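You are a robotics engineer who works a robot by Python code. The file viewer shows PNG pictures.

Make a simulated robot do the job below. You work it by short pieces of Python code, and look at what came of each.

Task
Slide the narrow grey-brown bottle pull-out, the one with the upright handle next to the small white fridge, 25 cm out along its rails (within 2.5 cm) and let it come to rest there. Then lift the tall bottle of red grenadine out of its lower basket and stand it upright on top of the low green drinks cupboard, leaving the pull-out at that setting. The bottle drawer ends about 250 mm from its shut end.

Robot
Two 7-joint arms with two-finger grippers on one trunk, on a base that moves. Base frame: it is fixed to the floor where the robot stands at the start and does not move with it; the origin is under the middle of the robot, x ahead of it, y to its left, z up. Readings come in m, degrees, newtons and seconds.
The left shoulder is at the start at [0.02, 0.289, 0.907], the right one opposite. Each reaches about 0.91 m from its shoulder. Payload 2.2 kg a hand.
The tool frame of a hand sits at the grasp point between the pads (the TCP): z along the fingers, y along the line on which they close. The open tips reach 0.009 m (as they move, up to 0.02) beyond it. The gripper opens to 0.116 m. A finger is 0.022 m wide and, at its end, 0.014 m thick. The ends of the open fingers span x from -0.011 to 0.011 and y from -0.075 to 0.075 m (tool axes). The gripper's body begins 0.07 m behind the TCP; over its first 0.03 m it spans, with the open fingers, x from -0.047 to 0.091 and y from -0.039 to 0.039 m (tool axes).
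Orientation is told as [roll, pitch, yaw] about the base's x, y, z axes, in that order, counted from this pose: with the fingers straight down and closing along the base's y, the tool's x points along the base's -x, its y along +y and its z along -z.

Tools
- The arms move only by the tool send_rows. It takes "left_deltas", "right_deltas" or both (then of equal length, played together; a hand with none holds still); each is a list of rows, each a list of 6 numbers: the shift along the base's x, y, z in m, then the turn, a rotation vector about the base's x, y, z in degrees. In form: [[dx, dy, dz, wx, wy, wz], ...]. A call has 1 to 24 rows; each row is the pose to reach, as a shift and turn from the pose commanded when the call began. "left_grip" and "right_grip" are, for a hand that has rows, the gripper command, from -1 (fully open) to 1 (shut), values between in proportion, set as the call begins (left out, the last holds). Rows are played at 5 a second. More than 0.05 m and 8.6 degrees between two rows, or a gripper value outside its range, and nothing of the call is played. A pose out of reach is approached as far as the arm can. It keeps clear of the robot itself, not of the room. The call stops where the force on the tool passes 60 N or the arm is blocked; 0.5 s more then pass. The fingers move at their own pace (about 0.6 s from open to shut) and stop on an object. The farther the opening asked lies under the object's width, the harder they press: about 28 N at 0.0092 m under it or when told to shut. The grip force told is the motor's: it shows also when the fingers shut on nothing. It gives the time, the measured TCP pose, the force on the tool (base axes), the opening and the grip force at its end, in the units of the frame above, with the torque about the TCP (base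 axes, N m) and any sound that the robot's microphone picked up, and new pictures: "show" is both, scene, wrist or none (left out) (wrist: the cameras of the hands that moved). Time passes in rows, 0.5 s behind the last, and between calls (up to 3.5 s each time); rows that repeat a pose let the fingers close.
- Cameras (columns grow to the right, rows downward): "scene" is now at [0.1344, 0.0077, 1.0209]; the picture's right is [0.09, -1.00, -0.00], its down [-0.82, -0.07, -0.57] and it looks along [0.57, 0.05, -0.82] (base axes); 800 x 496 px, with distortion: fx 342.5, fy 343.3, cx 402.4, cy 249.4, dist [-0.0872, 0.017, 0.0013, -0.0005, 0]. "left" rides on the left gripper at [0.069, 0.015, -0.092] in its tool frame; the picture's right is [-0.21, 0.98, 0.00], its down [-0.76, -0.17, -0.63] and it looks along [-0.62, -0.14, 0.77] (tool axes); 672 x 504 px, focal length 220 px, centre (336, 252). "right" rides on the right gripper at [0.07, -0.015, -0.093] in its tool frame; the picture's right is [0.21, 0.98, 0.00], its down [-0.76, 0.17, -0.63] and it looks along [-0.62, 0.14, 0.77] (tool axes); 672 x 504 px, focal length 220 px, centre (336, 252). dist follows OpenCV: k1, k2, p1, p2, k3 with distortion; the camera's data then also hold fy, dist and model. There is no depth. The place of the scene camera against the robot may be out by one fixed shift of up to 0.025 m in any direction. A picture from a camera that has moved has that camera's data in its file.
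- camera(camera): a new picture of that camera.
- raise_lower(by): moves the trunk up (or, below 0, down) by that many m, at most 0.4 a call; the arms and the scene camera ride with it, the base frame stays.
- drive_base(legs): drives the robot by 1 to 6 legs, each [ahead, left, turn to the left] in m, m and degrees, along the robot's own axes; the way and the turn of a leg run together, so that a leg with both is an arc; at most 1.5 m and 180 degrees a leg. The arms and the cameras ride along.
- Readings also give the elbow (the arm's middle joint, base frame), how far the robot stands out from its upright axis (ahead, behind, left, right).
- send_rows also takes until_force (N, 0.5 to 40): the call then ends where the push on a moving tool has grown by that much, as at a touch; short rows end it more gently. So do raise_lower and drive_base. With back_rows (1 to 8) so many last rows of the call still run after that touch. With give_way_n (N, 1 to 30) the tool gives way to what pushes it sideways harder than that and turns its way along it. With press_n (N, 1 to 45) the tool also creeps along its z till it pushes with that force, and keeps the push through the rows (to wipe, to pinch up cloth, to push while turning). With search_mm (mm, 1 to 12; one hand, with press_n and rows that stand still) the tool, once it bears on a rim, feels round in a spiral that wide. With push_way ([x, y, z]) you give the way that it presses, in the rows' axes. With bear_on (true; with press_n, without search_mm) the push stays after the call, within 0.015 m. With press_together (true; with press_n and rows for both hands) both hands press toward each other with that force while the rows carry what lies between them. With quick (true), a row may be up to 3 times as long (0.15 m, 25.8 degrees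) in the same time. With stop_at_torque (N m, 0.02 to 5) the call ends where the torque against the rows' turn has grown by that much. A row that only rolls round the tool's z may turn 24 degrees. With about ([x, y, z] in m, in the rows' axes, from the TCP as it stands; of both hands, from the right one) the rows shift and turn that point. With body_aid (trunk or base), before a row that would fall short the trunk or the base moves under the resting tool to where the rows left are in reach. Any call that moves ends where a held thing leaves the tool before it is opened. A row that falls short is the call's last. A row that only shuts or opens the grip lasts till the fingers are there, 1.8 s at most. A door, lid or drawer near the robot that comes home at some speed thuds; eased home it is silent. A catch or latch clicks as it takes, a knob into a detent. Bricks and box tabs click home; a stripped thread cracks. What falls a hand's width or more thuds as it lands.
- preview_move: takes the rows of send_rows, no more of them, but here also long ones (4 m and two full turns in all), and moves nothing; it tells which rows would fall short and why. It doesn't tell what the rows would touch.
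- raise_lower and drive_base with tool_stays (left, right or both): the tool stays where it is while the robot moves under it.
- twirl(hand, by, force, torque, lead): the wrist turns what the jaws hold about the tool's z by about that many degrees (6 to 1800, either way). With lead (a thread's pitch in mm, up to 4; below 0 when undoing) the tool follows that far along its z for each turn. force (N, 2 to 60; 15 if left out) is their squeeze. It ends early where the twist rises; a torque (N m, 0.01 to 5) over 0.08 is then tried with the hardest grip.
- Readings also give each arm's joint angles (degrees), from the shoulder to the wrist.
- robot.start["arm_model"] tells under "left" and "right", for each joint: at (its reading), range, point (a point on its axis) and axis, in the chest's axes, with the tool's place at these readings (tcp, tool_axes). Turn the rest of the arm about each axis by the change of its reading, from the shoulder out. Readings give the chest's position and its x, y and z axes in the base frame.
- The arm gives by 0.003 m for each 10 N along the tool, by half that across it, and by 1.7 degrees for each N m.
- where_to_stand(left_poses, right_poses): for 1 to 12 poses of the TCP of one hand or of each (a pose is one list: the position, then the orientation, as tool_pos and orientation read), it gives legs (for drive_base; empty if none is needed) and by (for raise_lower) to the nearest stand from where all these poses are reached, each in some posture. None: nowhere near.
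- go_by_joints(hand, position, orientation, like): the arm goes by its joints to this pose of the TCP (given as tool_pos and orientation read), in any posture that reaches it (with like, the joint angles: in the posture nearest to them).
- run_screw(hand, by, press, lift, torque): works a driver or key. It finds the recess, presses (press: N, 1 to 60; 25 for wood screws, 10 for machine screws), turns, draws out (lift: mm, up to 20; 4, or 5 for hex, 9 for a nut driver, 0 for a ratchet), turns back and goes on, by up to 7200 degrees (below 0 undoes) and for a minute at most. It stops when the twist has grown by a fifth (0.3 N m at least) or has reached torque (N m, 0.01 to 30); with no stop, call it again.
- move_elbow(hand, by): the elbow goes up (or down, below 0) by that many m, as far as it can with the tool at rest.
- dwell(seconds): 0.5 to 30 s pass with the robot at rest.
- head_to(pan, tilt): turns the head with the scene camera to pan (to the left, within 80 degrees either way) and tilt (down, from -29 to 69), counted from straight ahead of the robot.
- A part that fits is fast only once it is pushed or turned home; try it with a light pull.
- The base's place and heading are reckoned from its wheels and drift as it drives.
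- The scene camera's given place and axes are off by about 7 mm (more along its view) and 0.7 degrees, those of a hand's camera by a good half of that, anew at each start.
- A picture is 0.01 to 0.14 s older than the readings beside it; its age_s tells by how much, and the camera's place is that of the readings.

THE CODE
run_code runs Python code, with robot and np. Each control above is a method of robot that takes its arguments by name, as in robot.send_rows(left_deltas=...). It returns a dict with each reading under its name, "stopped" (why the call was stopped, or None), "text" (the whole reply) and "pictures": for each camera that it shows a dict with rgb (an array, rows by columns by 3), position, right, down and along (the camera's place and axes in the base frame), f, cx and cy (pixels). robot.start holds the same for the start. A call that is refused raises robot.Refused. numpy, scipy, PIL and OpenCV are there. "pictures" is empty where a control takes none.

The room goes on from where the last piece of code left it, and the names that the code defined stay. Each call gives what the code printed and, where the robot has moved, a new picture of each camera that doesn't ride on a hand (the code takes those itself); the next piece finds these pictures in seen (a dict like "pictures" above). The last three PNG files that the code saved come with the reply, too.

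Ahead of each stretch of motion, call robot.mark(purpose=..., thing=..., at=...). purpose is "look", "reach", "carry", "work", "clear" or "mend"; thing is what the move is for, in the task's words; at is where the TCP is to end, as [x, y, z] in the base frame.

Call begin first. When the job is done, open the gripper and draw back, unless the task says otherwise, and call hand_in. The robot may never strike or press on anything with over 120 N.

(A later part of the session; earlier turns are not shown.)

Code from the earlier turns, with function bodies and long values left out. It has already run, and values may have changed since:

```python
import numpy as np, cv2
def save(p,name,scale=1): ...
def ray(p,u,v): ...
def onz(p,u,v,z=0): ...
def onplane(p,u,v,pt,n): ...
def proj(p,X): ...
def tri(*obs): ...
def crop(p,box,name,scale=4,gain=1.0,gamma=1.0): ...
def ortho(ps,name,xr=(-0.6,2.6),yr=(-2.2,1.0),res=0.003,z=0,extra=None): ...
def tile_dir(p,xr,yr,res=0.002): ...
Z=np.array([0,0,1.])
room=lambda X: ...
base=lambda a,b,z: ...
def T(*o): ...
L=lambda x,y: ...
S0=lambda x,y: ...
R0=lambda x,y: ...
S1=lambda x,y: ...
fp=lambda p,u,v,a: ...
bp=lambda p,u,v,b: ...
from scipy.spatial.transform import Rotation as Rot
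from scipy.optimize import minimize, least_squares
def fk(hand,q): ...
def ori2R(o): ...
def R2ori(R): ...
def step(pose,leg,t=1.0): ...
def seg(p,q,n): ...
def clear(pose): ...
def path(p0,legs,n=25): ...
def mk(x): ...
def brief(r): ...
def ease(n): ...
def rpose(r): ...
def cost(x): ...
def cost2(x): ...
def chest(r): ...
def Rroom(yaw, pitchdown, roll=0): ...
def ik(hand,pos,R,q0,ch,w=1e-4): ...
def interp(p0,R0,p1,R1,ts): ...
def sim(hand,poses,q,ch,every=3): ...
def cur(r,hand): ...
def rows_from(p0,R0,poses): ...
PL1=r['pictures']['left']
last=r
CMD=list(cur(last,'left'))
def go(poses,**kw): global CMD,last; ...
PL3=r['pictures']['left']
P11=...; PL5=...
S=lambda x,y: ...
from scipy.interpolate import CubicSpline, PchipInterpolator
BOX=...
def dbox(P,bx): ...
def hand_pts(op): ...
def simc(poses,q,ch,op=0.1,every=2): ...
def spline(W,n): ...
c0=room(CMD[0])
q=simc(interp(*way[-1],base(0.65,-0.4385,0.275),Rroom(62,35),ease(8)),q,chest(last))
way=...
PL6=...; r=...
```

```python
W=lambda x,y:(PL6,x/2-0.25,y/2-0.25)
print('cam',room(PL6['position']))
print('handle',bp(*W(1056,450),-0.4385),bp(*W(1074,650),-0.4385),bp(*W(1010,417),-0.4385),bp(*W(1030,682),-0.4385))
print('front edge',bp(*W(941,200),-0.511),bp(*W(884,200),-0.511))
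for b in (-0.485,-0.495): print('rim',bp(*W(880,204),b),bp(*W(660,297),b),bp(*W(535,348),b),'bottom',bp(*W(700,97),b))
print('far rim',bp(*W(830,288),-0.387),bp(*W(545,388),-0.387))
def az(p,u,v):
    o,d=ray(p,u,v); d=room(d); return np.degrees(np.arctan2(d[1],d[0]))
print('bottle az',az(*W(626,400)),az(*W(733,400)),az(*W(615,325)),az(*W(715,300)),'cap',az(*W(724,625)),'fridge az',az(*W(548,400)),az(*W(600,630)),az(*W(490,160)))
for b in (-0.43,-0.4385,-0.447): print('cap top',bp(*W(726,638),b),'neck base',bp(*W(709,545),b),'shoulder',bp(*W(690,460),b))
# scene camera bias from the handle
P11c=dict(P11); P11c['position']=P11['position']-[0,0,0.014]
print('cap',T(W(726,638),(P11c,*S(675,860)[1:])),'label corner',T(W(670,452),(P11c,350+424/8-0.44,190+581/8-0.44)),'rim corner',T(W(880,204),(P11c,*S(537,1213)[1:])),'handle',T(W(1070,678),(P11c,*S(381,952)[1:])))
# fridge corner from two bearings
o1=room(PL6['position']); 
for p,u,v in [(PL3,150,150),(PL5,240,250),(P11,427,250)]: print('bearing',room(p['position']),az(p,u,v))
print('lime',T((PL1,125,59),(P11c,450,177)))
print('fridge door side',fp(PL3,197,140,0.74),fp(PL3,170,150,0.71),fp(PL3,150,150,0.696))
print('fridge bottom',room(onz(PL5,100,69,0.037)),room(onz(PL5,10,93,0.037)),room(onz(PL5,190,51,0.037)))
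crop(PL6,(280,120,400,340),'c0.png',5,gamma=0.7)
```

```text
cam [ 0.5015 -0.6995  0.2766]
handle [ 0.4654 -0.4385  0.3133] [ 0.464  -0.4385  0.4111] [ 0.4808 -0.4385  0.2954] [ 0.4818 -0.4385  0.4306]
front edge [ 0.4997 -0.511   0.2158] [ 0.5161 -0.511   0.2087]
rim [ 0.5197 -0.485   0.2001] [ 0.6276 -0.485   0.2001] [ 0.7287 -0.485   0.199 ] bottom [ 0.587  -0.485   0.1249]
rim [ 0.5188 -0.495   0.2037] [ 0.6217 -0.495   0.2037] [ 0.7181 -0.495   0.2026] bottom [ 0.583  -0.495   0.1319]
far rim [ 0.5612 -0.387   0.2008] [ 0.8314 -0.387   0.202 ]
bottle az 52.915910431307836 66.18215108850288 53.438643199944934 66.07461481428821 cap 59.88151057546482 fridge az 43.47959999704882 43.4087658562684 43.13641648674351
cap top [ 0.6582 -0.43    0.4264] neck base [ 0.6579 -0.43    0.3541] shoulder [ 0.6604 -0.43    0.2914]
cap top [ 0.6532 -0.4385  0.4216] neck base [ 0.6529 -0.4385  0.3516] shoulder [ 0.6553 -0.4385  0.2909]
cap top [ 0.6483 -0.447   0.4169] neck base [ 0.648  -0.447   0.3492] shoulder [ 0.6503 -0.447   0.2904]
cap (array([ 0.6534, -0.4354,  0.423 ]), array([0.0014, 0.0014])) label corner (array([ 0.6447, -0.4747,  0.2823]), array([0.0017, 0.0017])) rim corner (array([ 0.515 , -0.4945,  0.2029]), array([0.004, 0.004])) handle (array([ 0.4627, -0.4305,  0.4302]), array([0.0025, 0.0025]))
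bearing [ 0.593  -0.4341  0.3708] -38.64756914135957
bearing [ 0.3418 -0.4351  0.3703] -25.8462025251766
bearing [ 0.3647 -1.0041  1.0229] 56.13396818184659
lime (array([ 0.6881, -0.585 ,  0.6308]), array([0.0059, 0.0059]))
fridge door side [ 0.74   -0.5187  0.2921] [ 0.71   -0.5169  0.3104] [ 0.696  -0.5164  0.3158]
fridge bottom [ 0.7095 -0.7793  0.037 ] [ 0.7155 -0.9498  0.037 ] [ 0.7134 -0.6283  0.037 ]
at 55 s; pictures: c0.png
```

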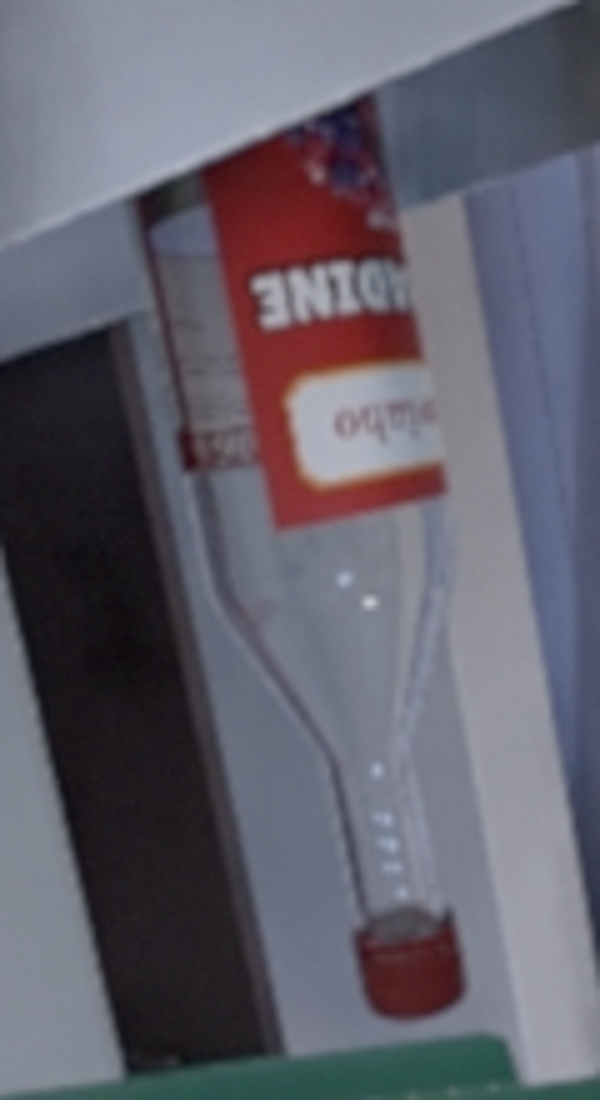

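```python
pc,Rc=cur(last,'left')
for nm,(x,y) in dict(kR=(403,585),kL=(982,490),tipR_in=(497,463),tipR_out=(459,480),tipL_in=(866,383),tipL_out=(908,388)).items():
    print(nm,(onplane(*W(x,y),pc+0.011*Rc[:,0],Rc[:,0])-pc)@Rc)
BOX['fridge']=([0.695,-1.075,0.03],[1.3,-0.516,0.875]); BOX['front']=([0.495,-0.511,0.10],[0.516,-0.366,0.872])
YAW=59; PIT=33; BT=np.array([0.652,-0.438,0.268])
u=np.array([np.cos(np.radians(YAW)),np.sin(np.radians(YAW)),0]); lf=np.array([-u[1],u[0],0])
wayin=spline([[*room(CMD[0]),64,30],[*(BT-0.11*u-0.011*lf+0.01*Z),61,31.5],[*(BT-0.035*u+0.002*lf+0.002*Z),YAW,PIT],[*BT,YAW,PIT]],14)
q=simc(wayin,last['left_joint angles'],chest(last),op=0.09,every=1)
prof=[(0,0.034),(0.02,0.034),(0.04,0.034),(0.06,0.034),(0.1,0.034),(0.16,0.034),(0.19,0.024),(0.217,0.014),(0.24,0.014),(0.265,0.016),(0.289,0.016)]
BP=np.array([(r_*np.cos(t),r_*np.sin(t),h) for h,r_ in prof for t in np.linspace(0,2*np.pi,24,endpoint=False)])
Bc=np.array([BT[0],BT[1],0.135]); hg=BT[2]-0.135
def outposes(K,n):
    K=np.array(K,float); d=np.r_[0,np.cumsum(np.linalg.norm(np.diff(K*[1,1,0.003],axis=0),axis=1))]; f=PchipInterpolator(d/d[-1],K); out=[]
    for o,l,t in f(ease(n)):
        Rt=Rot.from_rotvec(-lf*np.radians(t)).as_matrix(); c=Bc-o*u+l*Z; P=BP@Rt.T+c
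        walls=dict(near=([0.5,-0.495,0.12],[1,-0.487,0.204]),far=([0.5,-0.39,0.12],[1,-0.382,0.204]),upper=BOX['upper'],fridge=BOX['fridge'],front=BOX['front'])
        print(np.round([o,l,t],3),{k:round(float(dbox(P,b).min()),3) for k,b in walls.items()})
        out.append((base(*(c+Rt@[0,0,hg])),Rroom(YAW,PIT-t)))
    return out
wayout=outposes([[0,0,0],[0,0.025,1],[0,0.05,14],[0.002,0.08,20],[0.015,0.105,20],[0.08,0.115,14],[0.17,0.13,0]],22)
q=simc(wayout,q,chest(last),op=0.068,every=2)
print(robot.preview_move(left_deltas=rows_from(*CMD,wayin[1::2]+wayout[1::2]))['text'])
```

```text
kR [ 0.011  -0.0559 -0.0311]
kL [ 0.011   0.0591 -0.03  ]
tipR_in [ 0.011  -0.0492  0.013 ]
tipR_out [ 0.011  -0.0589  0.0076]
tipL_in [0.011  0.0546 0.0177]
tipL_out [0.011  0.0625 0.0109]
[ 0.571 -0.597  0.289] [ 57  23  43  76  13  82 -23] 0.0 elb [ 0.41 -0.62  0.69] {'front': (0.069, 0.042), 'fridge': (0.151, 0.061), 'upper': (0.115, 0.173), 'lower': (0.274, 0.097)}
[ 0.577 -0.588  0.287] [ 57  23  43  75  13  80 -23] 0.0 elb [ 0.41 -0.62  0.69] {'front': (0.068, 0.036), 'fridge': (0.147, 0.056), 'upper': (0.111, 0.169), 'lower': (0.266, 0.089)}
[ 0.583 -0.578  0.285] [ 57  24  43  73  12  78 -24] 0.0 elb [ 0.41 -0.62  0.69] {'front': (0.068, 0.032), 'fridge': (0.142, 0.05), 'upper': (0.106, 0.163), 'lower': (0.256, 0.081)}
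[ 0.59  -0.566  0.283] [ 57  24  42  71  12  75 -24] 0.0 elb [ 0.41 -0.62  0.69] {'front': (0.067, 0.031), 'fridge': (0.136, 0.043), 'upper': (0.1, 0.158), 'lower': (0.245, 0.073)}
[ 0.597 -0.553  0.28 ] [ 57  24  42  69  12  72 -25] 0.0 elb [ 0.41 -0.62  0.69] {'front': (0.066, 0.024), 'fridge': (0.13, 0.036), 'upper': (0.095, 0.152), 'lower': (0.233, 0.065)}
[ 0.604 -0.539  0.278] [ 58  24  42  66  12  69 -25] 0.0 elb [ 0.41 -0.61  0.7 ] {'front': (0.066, 0.021), 'fridge': (0.125, 0.029), 'upper': (0.089, 0.145), 'lower': (0.221, 0.06)}
[ 0.611 -0.524  0.276] [ 58  25  42  64  11  66 -26] 0.0 elb [ 0.41 -0.61  0.7 ] {'front': (0.06, 0.022), 'fridge': (0.119, 0.023), 'upper': (0.083, 0.138), 'lower': (0.208, 0.057)}
[ 0.616 -0.509  0.274] [ 57  25  42  61  11  63 -26] 0.0 elb [ 0.4  -0.61  0.7 ] {'front': (0.054, 0.027), 'fridge': (0.115, 0.017), 'upper': (0.077, 0.133), 'lower': (0.196, 0.055)}
[ 0.621 -0.493  0.273] [ 57  25  41  58  11  59 -27] 0.0 elb [ 0.4  -0.61  0.69] {'front': (0.048, 0.032), 'fridge': (0.111, 0.016), 'upper': (0.071, 0.129), 'lower': (0.185, 0.054)}
[ 0.627 -0.479  0.271] [ 57  25  41  55  11  56 -27] 0.0 elb [ 0.4  -0.61  0.69] {'front': (0.044, 0.038), 'fridge': (0.106, 0.015), 'upper': (0.065, 0.128), 'lower': (0.175, 0.052)}
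[ 0.633 -0.466  0.27 ] [ 56  25  41  51  11  53 -28] 0.0 elb [ 0.4  -0.61  0.69] {'front': (0.039, 0.039), 'fridge': (0.1, 0.009), 'upper': (0.059, 0.128), 'lower': (0.167, 0.051)}
[ 0.64  -0.455  0.269] [ 56  24  42  47  12  50 -28] 0.0 elb [ 0.4  -0.62  0.69] {'front': (0.035, 0.039), 'fridge': (0.093, 0.009), 'upper': (0.053, 0.129), 'lower': (0.16, 0.05)}
[ 0.647 -0.445  0.268] [ 55  23  42  43  12  47 -29] 0.0 elb [ 0.4  -0.62  0.68] {'front': (0.032, 0.043), 'fridge': (0.086, 0.014), 'upper': (0.049, 0.13), 'lower': (0.155, 0.048)}
[ 0.652 -0.438  0.268] [ 54  22  42  40  13  45 -30] 0.0 elb [ 0.4  -0.63  0.68] {'front': (0.029, 0.047), 'fridge': (0.081, 0.021), 'upper': (0.046, 0.13), 'lower': (0.151, 0.043)}
[0.    0.009 0.121] {'near': 0.015, 'far': 0.014, 'upper': 0.059, 'fridge': 0.055, 'front': 0.102}
[0.    0.018 0.528] {'near': 0.015, 'far': 0.014, 'upper': 0.049, 'fridge': 0.054, 'front': 0.101}
[0.    0.027 1.313] {'near': 0.014, 'far': 0.014, 'upper': 0.041, 'fridge': 0.053, 'front': 0.1}
[0.    0.034 4.147] {'near': 0.013, 'far': 0.014, 'upper': 0.033, 'fridge': 0.05, 'front': 0.096}
[0.    0.041 8.824] {'near': 0.012, 'far': 0.014, 'upper': 0.028, 'fridge': 0.046, 'front': 0.089}
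[ 0.     0.048 13.441] {'near': 0.012, 'far': 0.015, 'upper': 0.024, 'fridge': 0.044, 'front': 0.083}
[ 0.     0.06  16.958] {'near': 0.011, 'far': 0.015, 'upper': 0.016, 'fridge': 0.043, 'front': 0.077}
[ 0.001  0.075 19.729] {'near': 0.015, 'far': 0.022, 'upper': 0.014, 'fridge': 0.044, 'front': 0.07}
[ 0.005  0.091 20.   ] {'near': 0.017, 'far': 0.037, 'upper': 0.016, 'fridge': 0.043, 'front': 0.068}
[ 0.015  0.105 20.   ] {'near': 0.025, 'far': 0.053, 'upper': 0.018, 'fridge': 0.043, 'front': 0.065}
[ 0.028  0.109 19.409] {'near': 0.028, 'far': 0.062, 'upper': 0.027, 'fridge': 0.043, 'front': 0.061}
[ 0.045  0.111 17.899] {'near': 0.032, 'far': 0.074, 'upper': 0.034, 'fridge': 0.043, 'front': 0.054}
[ 0.063  0.113 15.95 ] {'near': 0.038, 'far': 0.086, 'upper': 0.041, 'fridge': 0.045, 'front': 0.049}
[ 0.08   0.115 14.031] {'near': 0.043, 'far': 0.099, 'upper': 0.048, 'fridge': 0.051, 'front': 0.047}
[ 0.095  0.117 12.222] {'near': 0.049, 'far': 0.11, 'upper': 0.054, 'fridge': 0.058, 'front': 0.045}
[ 0.109  0.12  10.322] {'near': 0.054, 'far': 0.121, 'upper': 0.059, 'fridge': 0.065, 'front': 0.045}
[0.122 0.122 8.38 ] {'near': 0.058, 'far': 0.132, 'upper': 0.064, 'fridge': 0.072, 'front': 0.045}
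[0.134 0.124 6.452] {'near': 0.063, 'far': 0.142, 'upper': 0.067, 'fridge': 0.078, 'front': 0.045}
[0.145 0.126 4.592] {'near': 0.068, 'far': 0.151, 'upper': 0.069, 'fridge': 0.084, 'front': 0.046}
[0.155 0.127 2.859] {'near': 0.073, 'far': 0.159, 'upper': 0.071, 'fridge': 0.089, 'front': 0.048}
[0.163 0.129 1.31 ] {'near': 0.078, 'far': 0.165, 'upper': 0.072, 'fridge': 0.093, 'front': 0.051}
[0.17 0.13 0.  ] {'near': 0.082, 'far': 0.171, 'upper': 0.073, 'fridge': 0.097, 'front': 0.053}
[ 0.651 -0.439  0.286] [ 58  25  42  48  12  49 -30] 0.0 elb [ 0.41 -0.61  0.7 ] {'front': (0.023, 0.046), 'fridge': (0.082, 0.026), 'upper': (0.04, 0.112), 'lower': (0.167, 0.059)}
[ 0.647 -0.446  0.302] [ 59  26  41  54  10  56 -28] 0.0 elb [ 0.41 -0.6   0.71] {'front': (0.026, 0.043), 'fridge': (0.09, 0.021), 'upper': (0.045, 0.101), 'lower': (0.177, 0.068)}
[ 0.636 -0.465  0.313] [ 57  24  40  55   5  68 -23] 0.0 elb [ 0.41 -0.61  0.69] {'front': (0.046, 0.04), 'fridge': (0.108, 0.018), 'upper': (0.067, 0.103), 'lower': (0.176, 0.068)}
[ 0.628 -0.478  0.335] [ 58  25  39  60   3  78 -22] 0.0 elb [ 0.41 -0.61  0.7 ] {'front': (0.051, 0.04), 'fridge': (0.119, 0.026), 'upper': (0.075, 0.096), 'lower': (0.188, 0.081)}
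[ 0.621 -0.49   0.365] [ 63  28  38  71   3  84 -23] 0.0 elb [ 0.41 -0.59  0.72] {'front': (0.043, 0.039), 'fridge': (0.126, 0.029), 'upper': (0.071, 0.07), 'lower': (0.218, 0.112)}
[ 0.608 -0.511  0.373] [ 65  29  38  78   3  87 -23] 0.0 elb [ 0.41 -0.58  0.73] {'front': (0.044, 0.029), 'fridge': (0.138, 0.036), 'upper': (0.078, 0.071), 'lower': (0.243, 0.136)}
[ 0.594 -0.534  0.379] [ 67  31  38  86   5  89 -24] 0.0 elb [ 0.41 -0.57  0.75] {'front': (0.04, 0.02), 'fridge': (0.15, 0.049), 'upper': (0.086, 0.078), 'lower': (0.271, 0.163)}
[ 0.584 -0.552  0.386] [ 68  32  39  92   6  90 -25] 0.0 elb [ 0.4  -0.57  0.76] {'front': (0.037, 0.026), 'fridge': (0.158, 0.059), 'upper': (0.094, 0.085), 'lower': (0.295, 0.17)}
[ 0.575 -0.566  0.391] [ 70  33  39  96   8  89 -26] 0.0 elb [ 0.4  -0.56  0.77] {'front': (0.036, 0.03), 'fridge': (0.163, 0.068), 'upper': (0.1, 0.091), 'lower': (0.315, 0.177)}
[ 0.569 -0.577  0.395] [ 72  35  40 100   9  88 -27] 0.0 elb [ 0.4  -0.55  0.78] {'front': (0.036, 0.032), 'fridge': (0.167, 0.074), 'upper': (0.106, 0.095), 'lower': (0.331, 0.183)}
[ 0.564 -0.584  0.398] [ 73  36  40 103  11  87 -28] 0.0 elb [ 0.4  -0.55  0.78] {'front': (0.037, 0.035), 'fridge': (0.168, 0.079), 'upper': (0.11, 0.098), 'lower': (0.342, 0.188)}
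every row is in reach
at 55 s; pictures: scene
```

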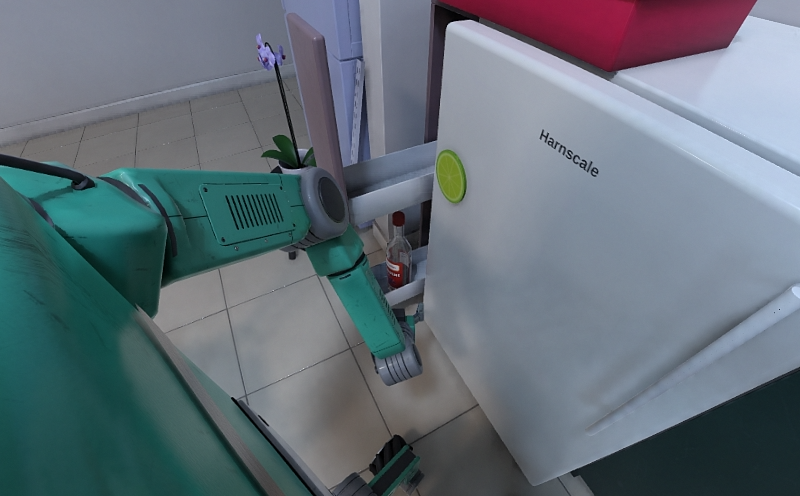

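```python
robot.mark(purpose='reach',thing='tall bottle of red grenadine',at=[float(x) for x in base(*BT)])
r=go(wayin,left_grip=-0.6,show='both'); PL7=r['pictures']['left']; P13=r['pictures']['scene']
crop(PL7,(0,0,672,504),'l.png',2,gamma=0.7); crop(P13,(230,0,480,340),'c0.png',4,gamma=0.7)
print(proj(PL7,[base(*(BT+0.034*lf)),base(*(BT-0.034*lf))])*2)
```

```text
stopped None | tcp [ 0.6485 -0.4375  0.2675] [0.7, -56.7, 93.3] F [ 0.4 -0.3 -0.2] M [-0.03, 0.0, 0.0] open 0.0916 0.1 
  q [55.4, 23.6, 41.4, 43.7, 12.5, 46.5, -29.3] elb [ 0.4038 -0.6195  0.6869] chest z 0.8968 right [ 0.8647 -1.0748  0.9686]
[[787.934  473.9334]
 [541.3755 518.1608]]
at 58 s; pictures: scene, l.png, c0.png
```

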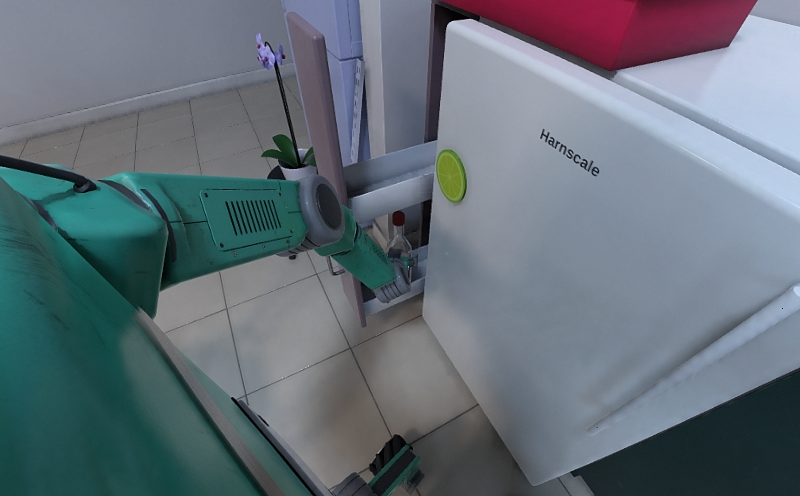

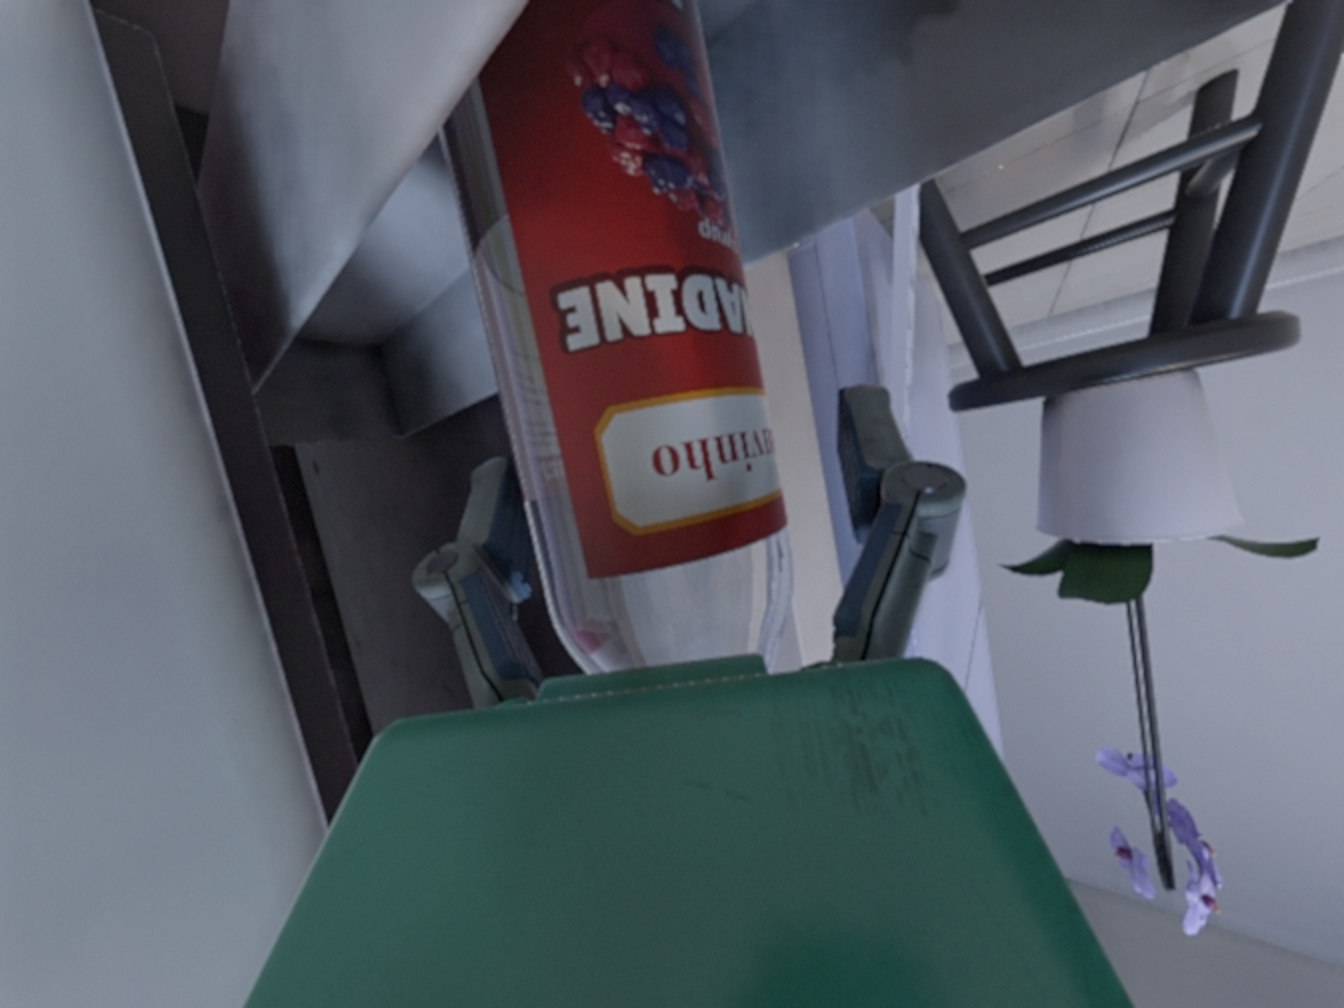

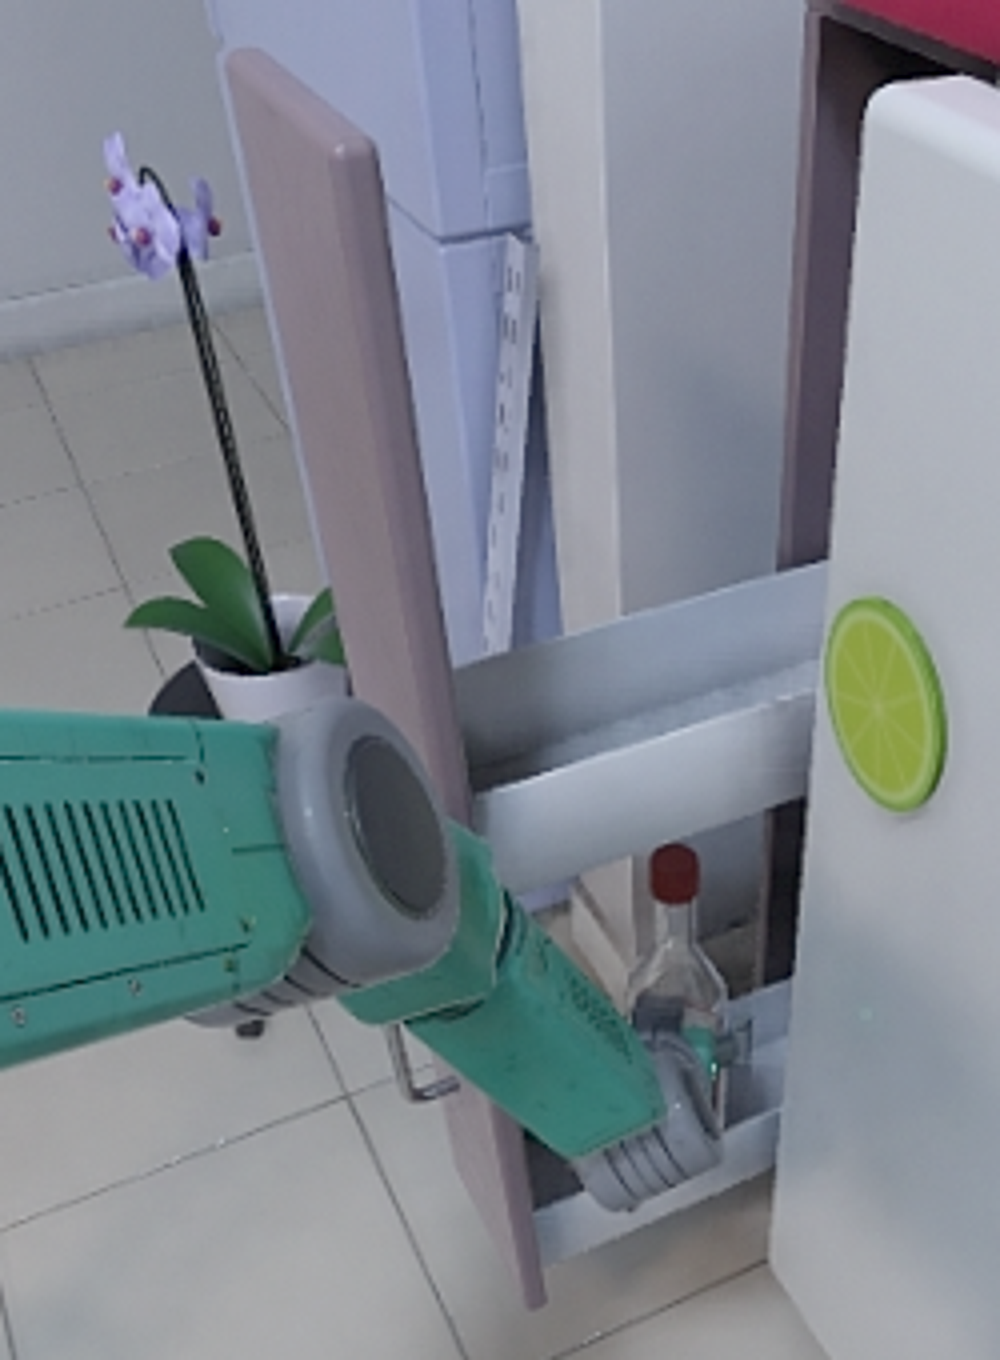

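```python
W7=lambda x,y:(PL7,x/2-0.25,y/2-0.25)
a1=np.mean([az(*W7(500,400)),az(*W7(524,500)),az(*W7(456,200))]); a2=np.mean([az(*W7(766,400)),az(*W7(783,500)),az(*W7(733,200))])
c7=room(PL7['position']); print(a1,a2,c7)
pc,Rc=cur(last,'left')
for rad in (0.033,0.034,0.035):
    d=rad/np.sin(np.radians(a2-a1)/2); m=np.radians(a1+a2)/2; X=c7[:2]+d*np.array([np.cos(m),np.sin(m)]); print(rad,X,(base(*X,pc[2])-pc)@Rc)
print([(onplane(*W7(x,y),pc+0.011*Rc[:,0],Rc[:,0])-pc)@Rc for x,y in [(413,580),(966,490)]])
print('label corner',T(W(670,452),W7(589,579)))
```

```text
32.668511017870856 65.00746176072528 [ 0.5755 -0.5279  0.2599]
0.033 [ 0.6535 -0.4387] [-0.0009 -0.0048  0.0013]
0.034 [ 0.6558 -0.436 ] [-0.0028 -0.0055  0.0042]
0.035 [ 0.6582 -0.4333] [-0.0048 -0.0061  0.0072]
[array([ 0.011 , -0.0541, -0.029 ]), array([ 0.011 ,  0.0572, -0.0284])]
label corner (array([ 0.6526, -0.4661,  0.282 ]), array([0.0006, 0.0006]))
at 58 s; pictures: none, as the robot has not moved
```

```python
d=-0.0062*Rc[:,1]+0.003*base(*u)
r=go([(CMD[0]+d*0.6,CMD[1]),(CMD[0]+d,CMD[1])],left_grip=-0.42)
r=go([tuple(CMD)],left_grip=1.0,show='both'); PL8=r['pictures']['left']; P14=r['pictures']['scene']
crop(PL8,(0,0,672,504),'l.png',2,gamma=0.7); crop(P14,(330,170,450,330),'c0.png',6,gamma=0.7)
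Gb,RGb=cur(r,'left'); print(room(CMD[0]))
```

```text
stopped None | tcp [ 0.6567 -0.439   0.2674] [0.5, -56.6, 93.2] F [-0.3 -0.3 -0.9] M [-0.01, -0.04, 0.02] open 0.0809 0.1 
  q [54.9, 22.4, 41.6, 41.3, 13.6, 45.2, -30.4] elb [ 0.4055 -0.6279  0.6809] chest z 0.8968 right [ 0.8647 -1.0749  0.9686]
stopped None | tcp [ 0.6567 -0.4387  0.267 ] [0.3, -56.5, 93.5] F [-0.7  0.6 -0.6] M [-0.02, 0.0, 0.02] open 0.0695 28.1 
  q [54.9, 22.4, 41.6, 41.3, 13.7, 45.1, -30.4] elb [ 0.4055 -0.6279  0.6809] chest z 0.8968 right [ 0.8647 -1.0747  0.9686]
  * left_mean force [-0.38, -0.58, -0.07]
  * right_mean force [0.13, -0.01, 0.09]
[ 0.6589 -0.4386  0.268 ]
at 61 s; pictures: scene, l.png, c0.png
```

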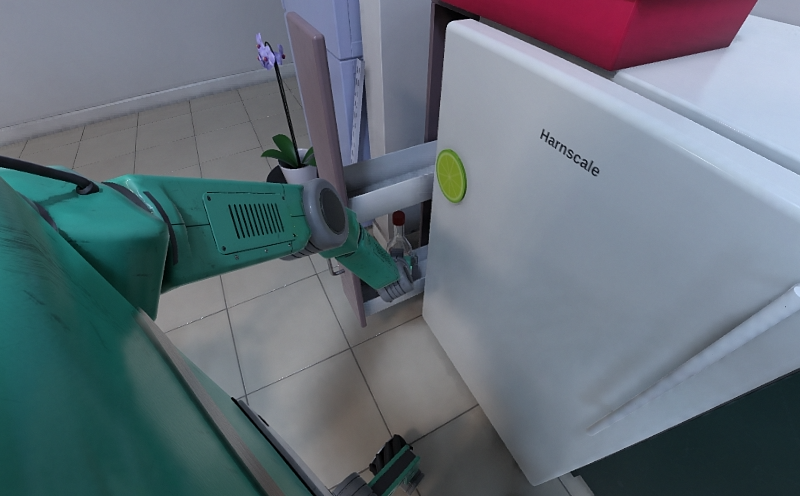

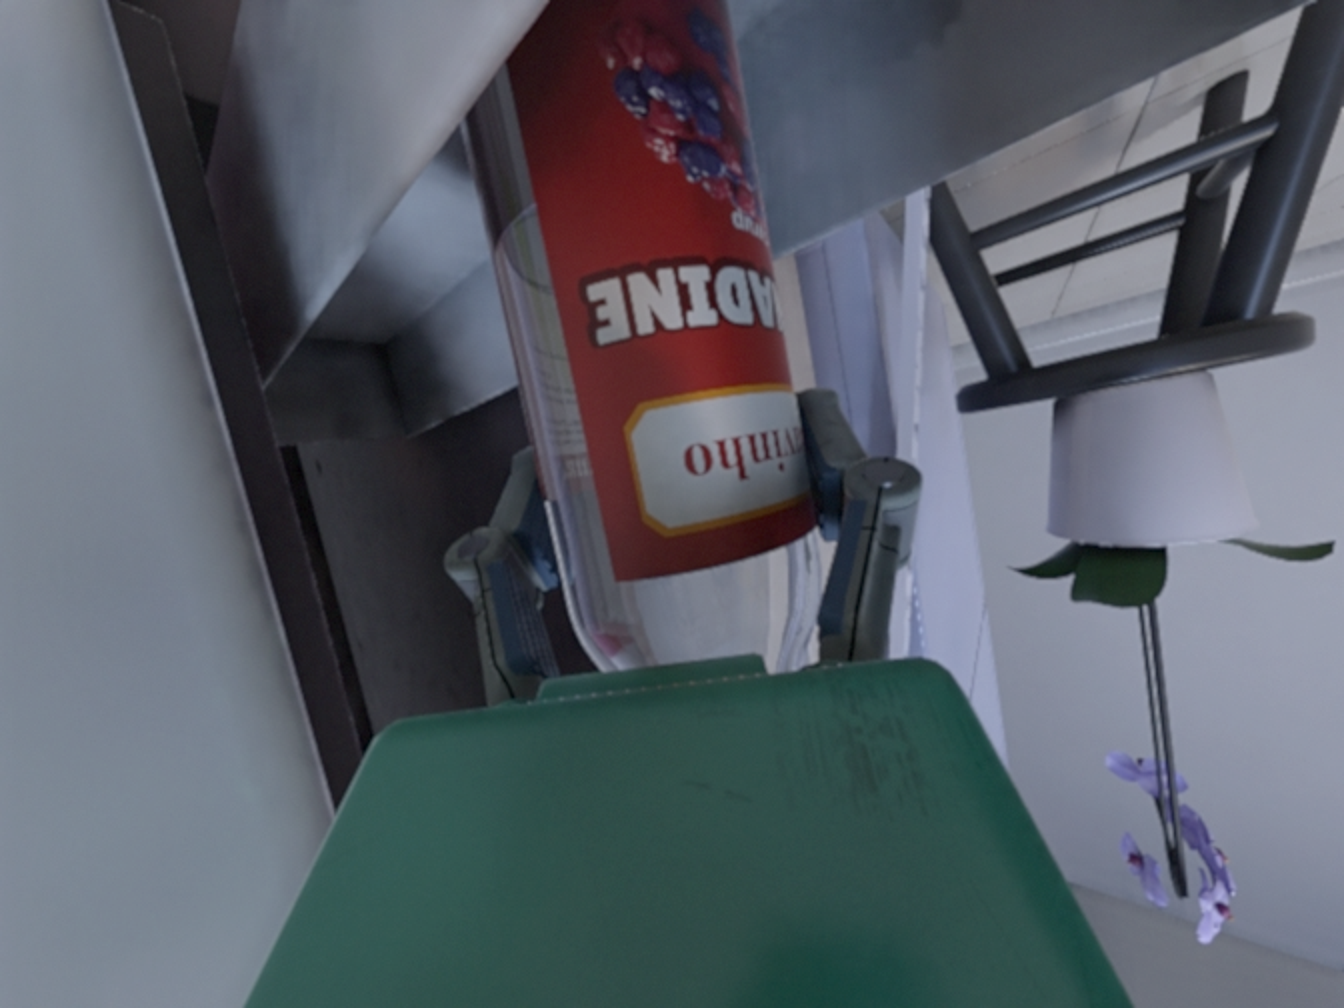

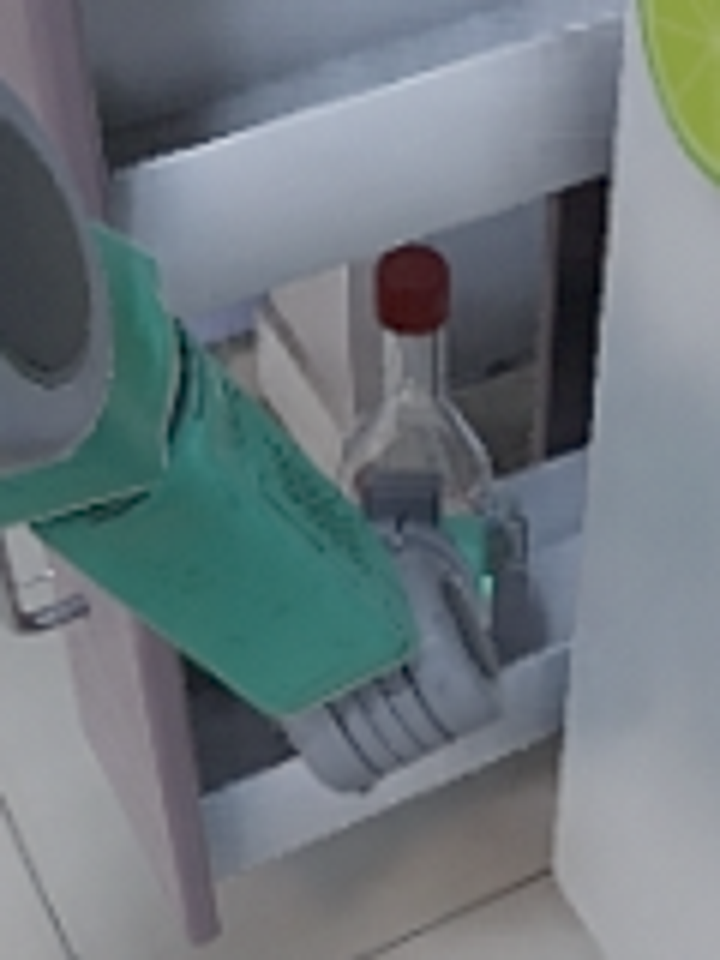

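```python
import io,contextlib
BT=room(CMD[0]); Bc=np.array([BT[0],BT[1],0.133]); hg=BT[2]-0.133
PLACE=np.array([0.95,-1.225,0.885+hg])
robot.mark(purpose='carry',thing='tall bottle of red grenadine',at=[float(x) for x in base(*PLACE)])
w1=outposes([[0,0,0],[0,0.025,1.5],[0,0.052,17]],9)
r=go(w1,show='both'); PL9=r['pictures']['left']; P15=r['pictures']['scene']
crop(PL9,(0,0,672,504),'l.png',2,gamma=0.7); crop(P15,(330,170,450,330),'c0.png',6,gamma=0.7)
capT=RGb.T@(base(0.6535,-0.4365,0.423)-Gb)
pc,Rc=cur(r,'left'); cap=pc+Rc@capT; print(room(cap),(proj(P15,cap+0.014*Z)-[330,170])*6,(proj(P14,Gb+RGb@capT+0.014*Z)-[330,170])*6)
```

```text
[0.    0.006 0.105] {'near': 0.014, 'far': 0.015, 'upper': 0.063, 'fridge': 0.051, 'front': 0.109}
[0.    0.015 0.535] {'near': 0.014, 'far': 0.015, 'upper': 0.055, 'fridge': 0.051, 'front': 0.108}
[0.    0.024 1.324] {'near': 0.014, 'far': 0.015, 'upper': 0.046, 'fridge': 0.049, 'front': 0.107}
[0.    0.031 2.618] {'near': 0.013, 'far': 0.015, 'upper': 0.039, 'fridge': 0.048, 'front': 0.105}
[0.    0.038 4.898] {'near': 0.012, 'far': 0.015, 'upper': 0.032, 'fridge': 0.045, 'front': 0.102}
[0.    0.044 7.938] {'near': 0.012, 'far': 0.015, 'upper': 0.027, 'fridge': 0.042, 'front': 0.098}
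[ 0.     0.048 11.318] {'near': 0.011, 'far': 0.015, 'upper': 0.024, 'fridge': 0.039, 'front': 0.093}
[ 0.     0.051 14.518] {'near': 0.011, 'far': 0.015, 'upper': 0.025, 'fridge': 0.038, 'front': 0.088}
[ 0.     0.052 17.   ] {'near': 0.01, 'far': 0.016, 'upper': 0.026, 'fridge': 0.037, 'front': 0.084}
stopped None | tcp [ 0.636  -0.4724  0.3142] [1.6, -73.7, 92.3] F [-0.6  0.7 -9. ] M [-0.1, -0.04, -0.02] open 0.0695 27.6 
  q [56.3, 23.6, 39.9, 56.0, 3.9, 73.4, -22.6] elb [ 0.4093 -0.6195  0.6883] chest z 0.8982 right [ 0.8659 -1.074   0.97  ]
[ 0.6096 -0.51    0.4633] [[399.4194 344.7782]] [[413.863  268.8641]]
at 64 s; pictures: scene, l.png, c0.png
```

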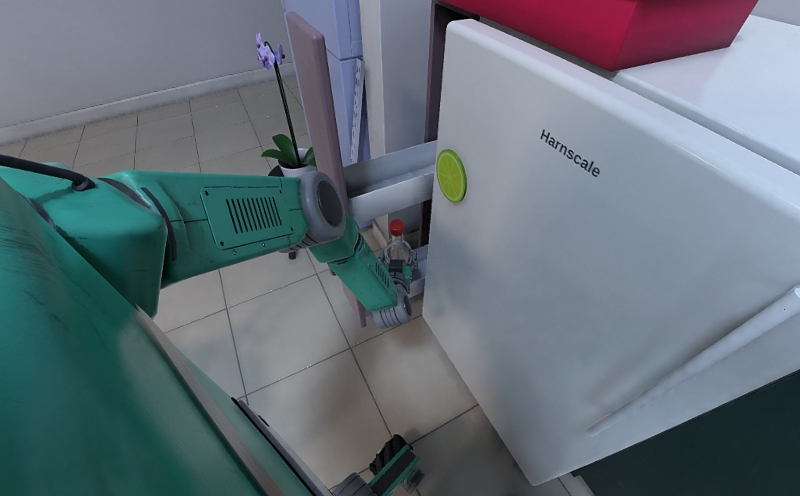

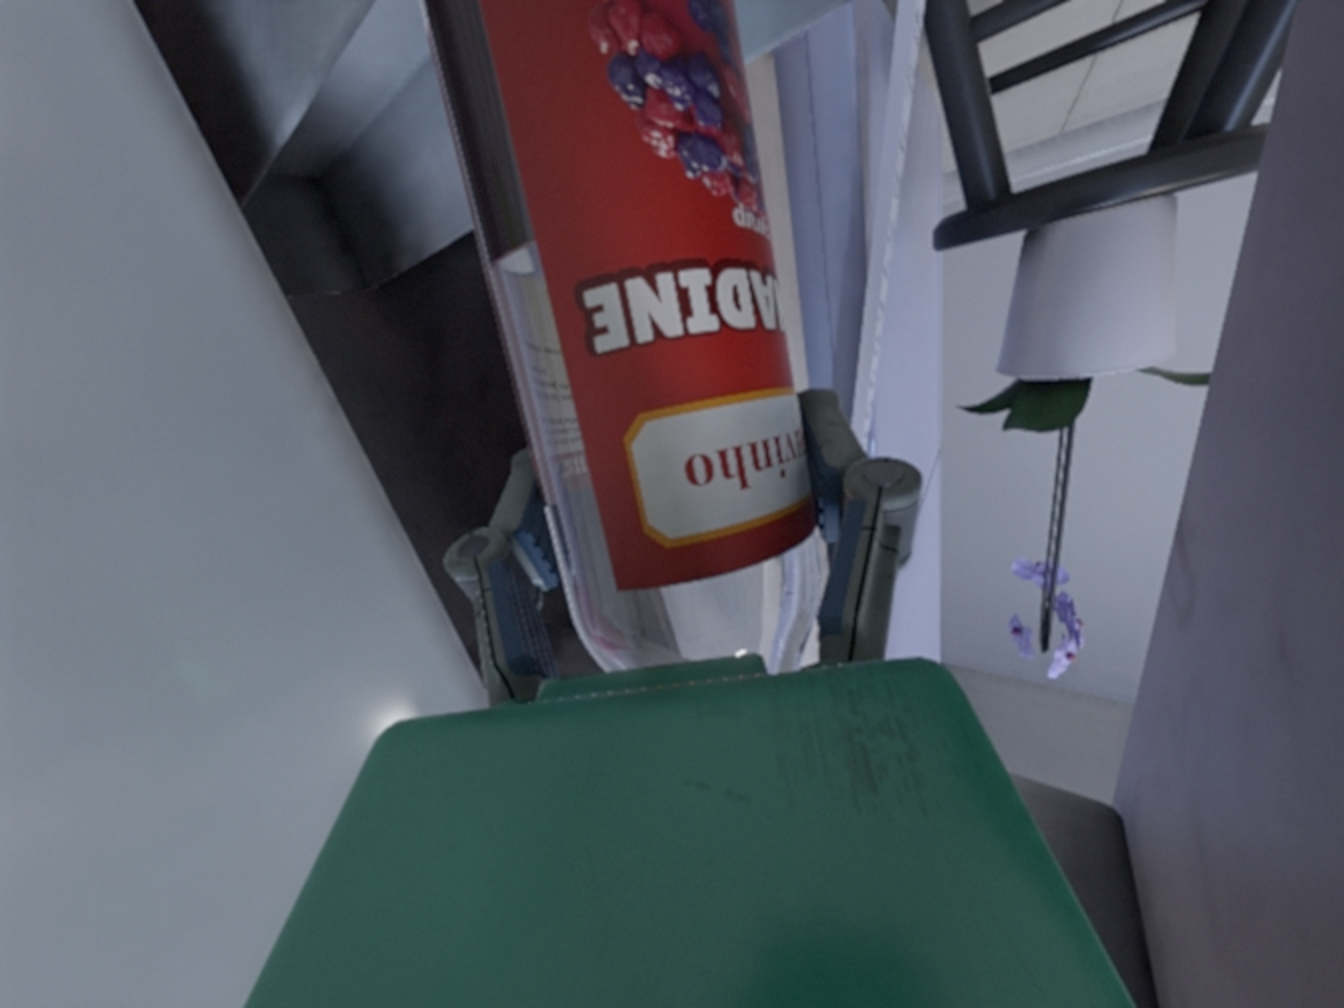

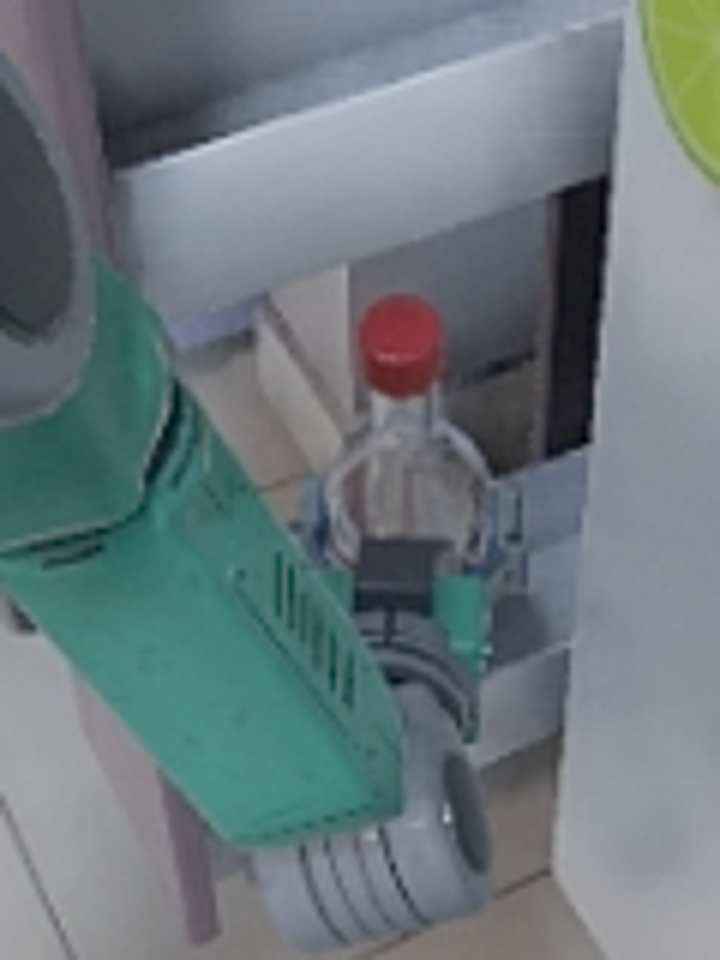

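```python
PL10=robot.camera(camera='left')['pictures']['left']; P16=robot.camera(camera='scene')['pictures']['scene']
# camera pose in tool frame, label points on the cylinder as gripped
def totool(p,pos,R):
    q=dict(p); q['position']=R.T@(p['position']-pos)
    for k in('right','down','along'): q[k]=R.T@p[k]
    return q
CT=totool(PL8,Gb,RGb); ax0=RGb.T@Z
W8=lambda x,y:(PL8,x/2-0.25,y/2-0.25)
a1=np.mean([az(*W8(522,400)),az(*W8(481,200))]); a2=np.mean([az(*W8(793,380)),az(*W8(762,200))]); c8=room(PL8['position']); rad=0.0352
d=rad/np.sin(np.radians(a2-a1)/2); m=np.radians(a1+a2)/2; X=c8[:2]+d*np.array([np.cos(m),np.sin(m)]); cT=RGb.T@(base(*X,Gb[2])-Gb); print(X,cT)
def gray(p):
    g=cv2.cvtColor(p['rgb'],cv2.COLOR_RGB2GRAY).astype(np.float32); m=cv2.GaussianBlur(g,(0,0),8); s=np.sqrt(cv2.GaussianBlur((g-m)**2,(0,0),8))+4
    return np.clip(128+50*(g-m)/s,0,255).astype(np.uint8)
mask=np.zeros((504,672),np.uint8); cv2.fillPoly(mask,[np.array([[300,15],[352,15],[380,150],[392,255],[305,294],[285,150]])],255)
f0=cv2.goodFeaturesToTrack(cv2.cvtColor(PL8['rgb'],cv2.COLOR_RGB2GRAY),80,0.02,5,mask=mask)
def oncyl(u_,v_):
    o,d=ray(CT,u_,v_); oo=o-cT; oo=oo-ax0*(oo@ax0); dd=d-ax0*(d@ax0); a=dd@dd;b=oo@dd;c=oo@oo-rad**2
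    return o+d*(-b-np.sqrt(max(b*b-a*c,0)))/a
X0=np.array([oncyl(*f[0]) for f in f0])
def inhand(p):
    f1,st,_=cv2.calcOpticalFlowPyrLK(gray(PL8),gray(p),f0,None,winSize=(15,15),maxLevel=2); ok=st[:,0]==1
    def f(x): return np.r_[(proj(CT,Rot.from_rotvec(x[:3]).apply(X0[ok]-cT)+cT+x[3:])-f1[ok,0]).ravel(),x[4]*1000]
    s=least_squares(f,np.zeros(6),loss='soft_l1',f_scale=0.4); print('in hand rot',np.degrees(s.x[:3]).round(2),'shift',s.x[3:],'res',np.median(abs(s.fun)).round(2),ok.sum()); return s.x
inhand(PL9); xh=inhand(PL10)
crop(P16,(370,195,430,255),'c0.png',10,gamma=0.7)
print('upper bottom',bp(P11c,*S(497,905)[1:],-0.495),bp(P11c,*S(700,833)[1:],-0.495))
```

```text
[ 0.659  -0.4322] [-0.0037  0.0014  0.0056]
in hand rot [-0.09  3.65 -0.06] shift [ 0.0005 -0.     -0.0006] res 0.09 80
in hand rot [-0.09  3.65 -0.06] shift [ 0.0005  0.     -0.0006] res 0.09 80
upper bottom [ 0.5152 -0.495   0.4986] [ 0.6376 -0.495   0.4987]
at 64 s; pictures: c0.png
```

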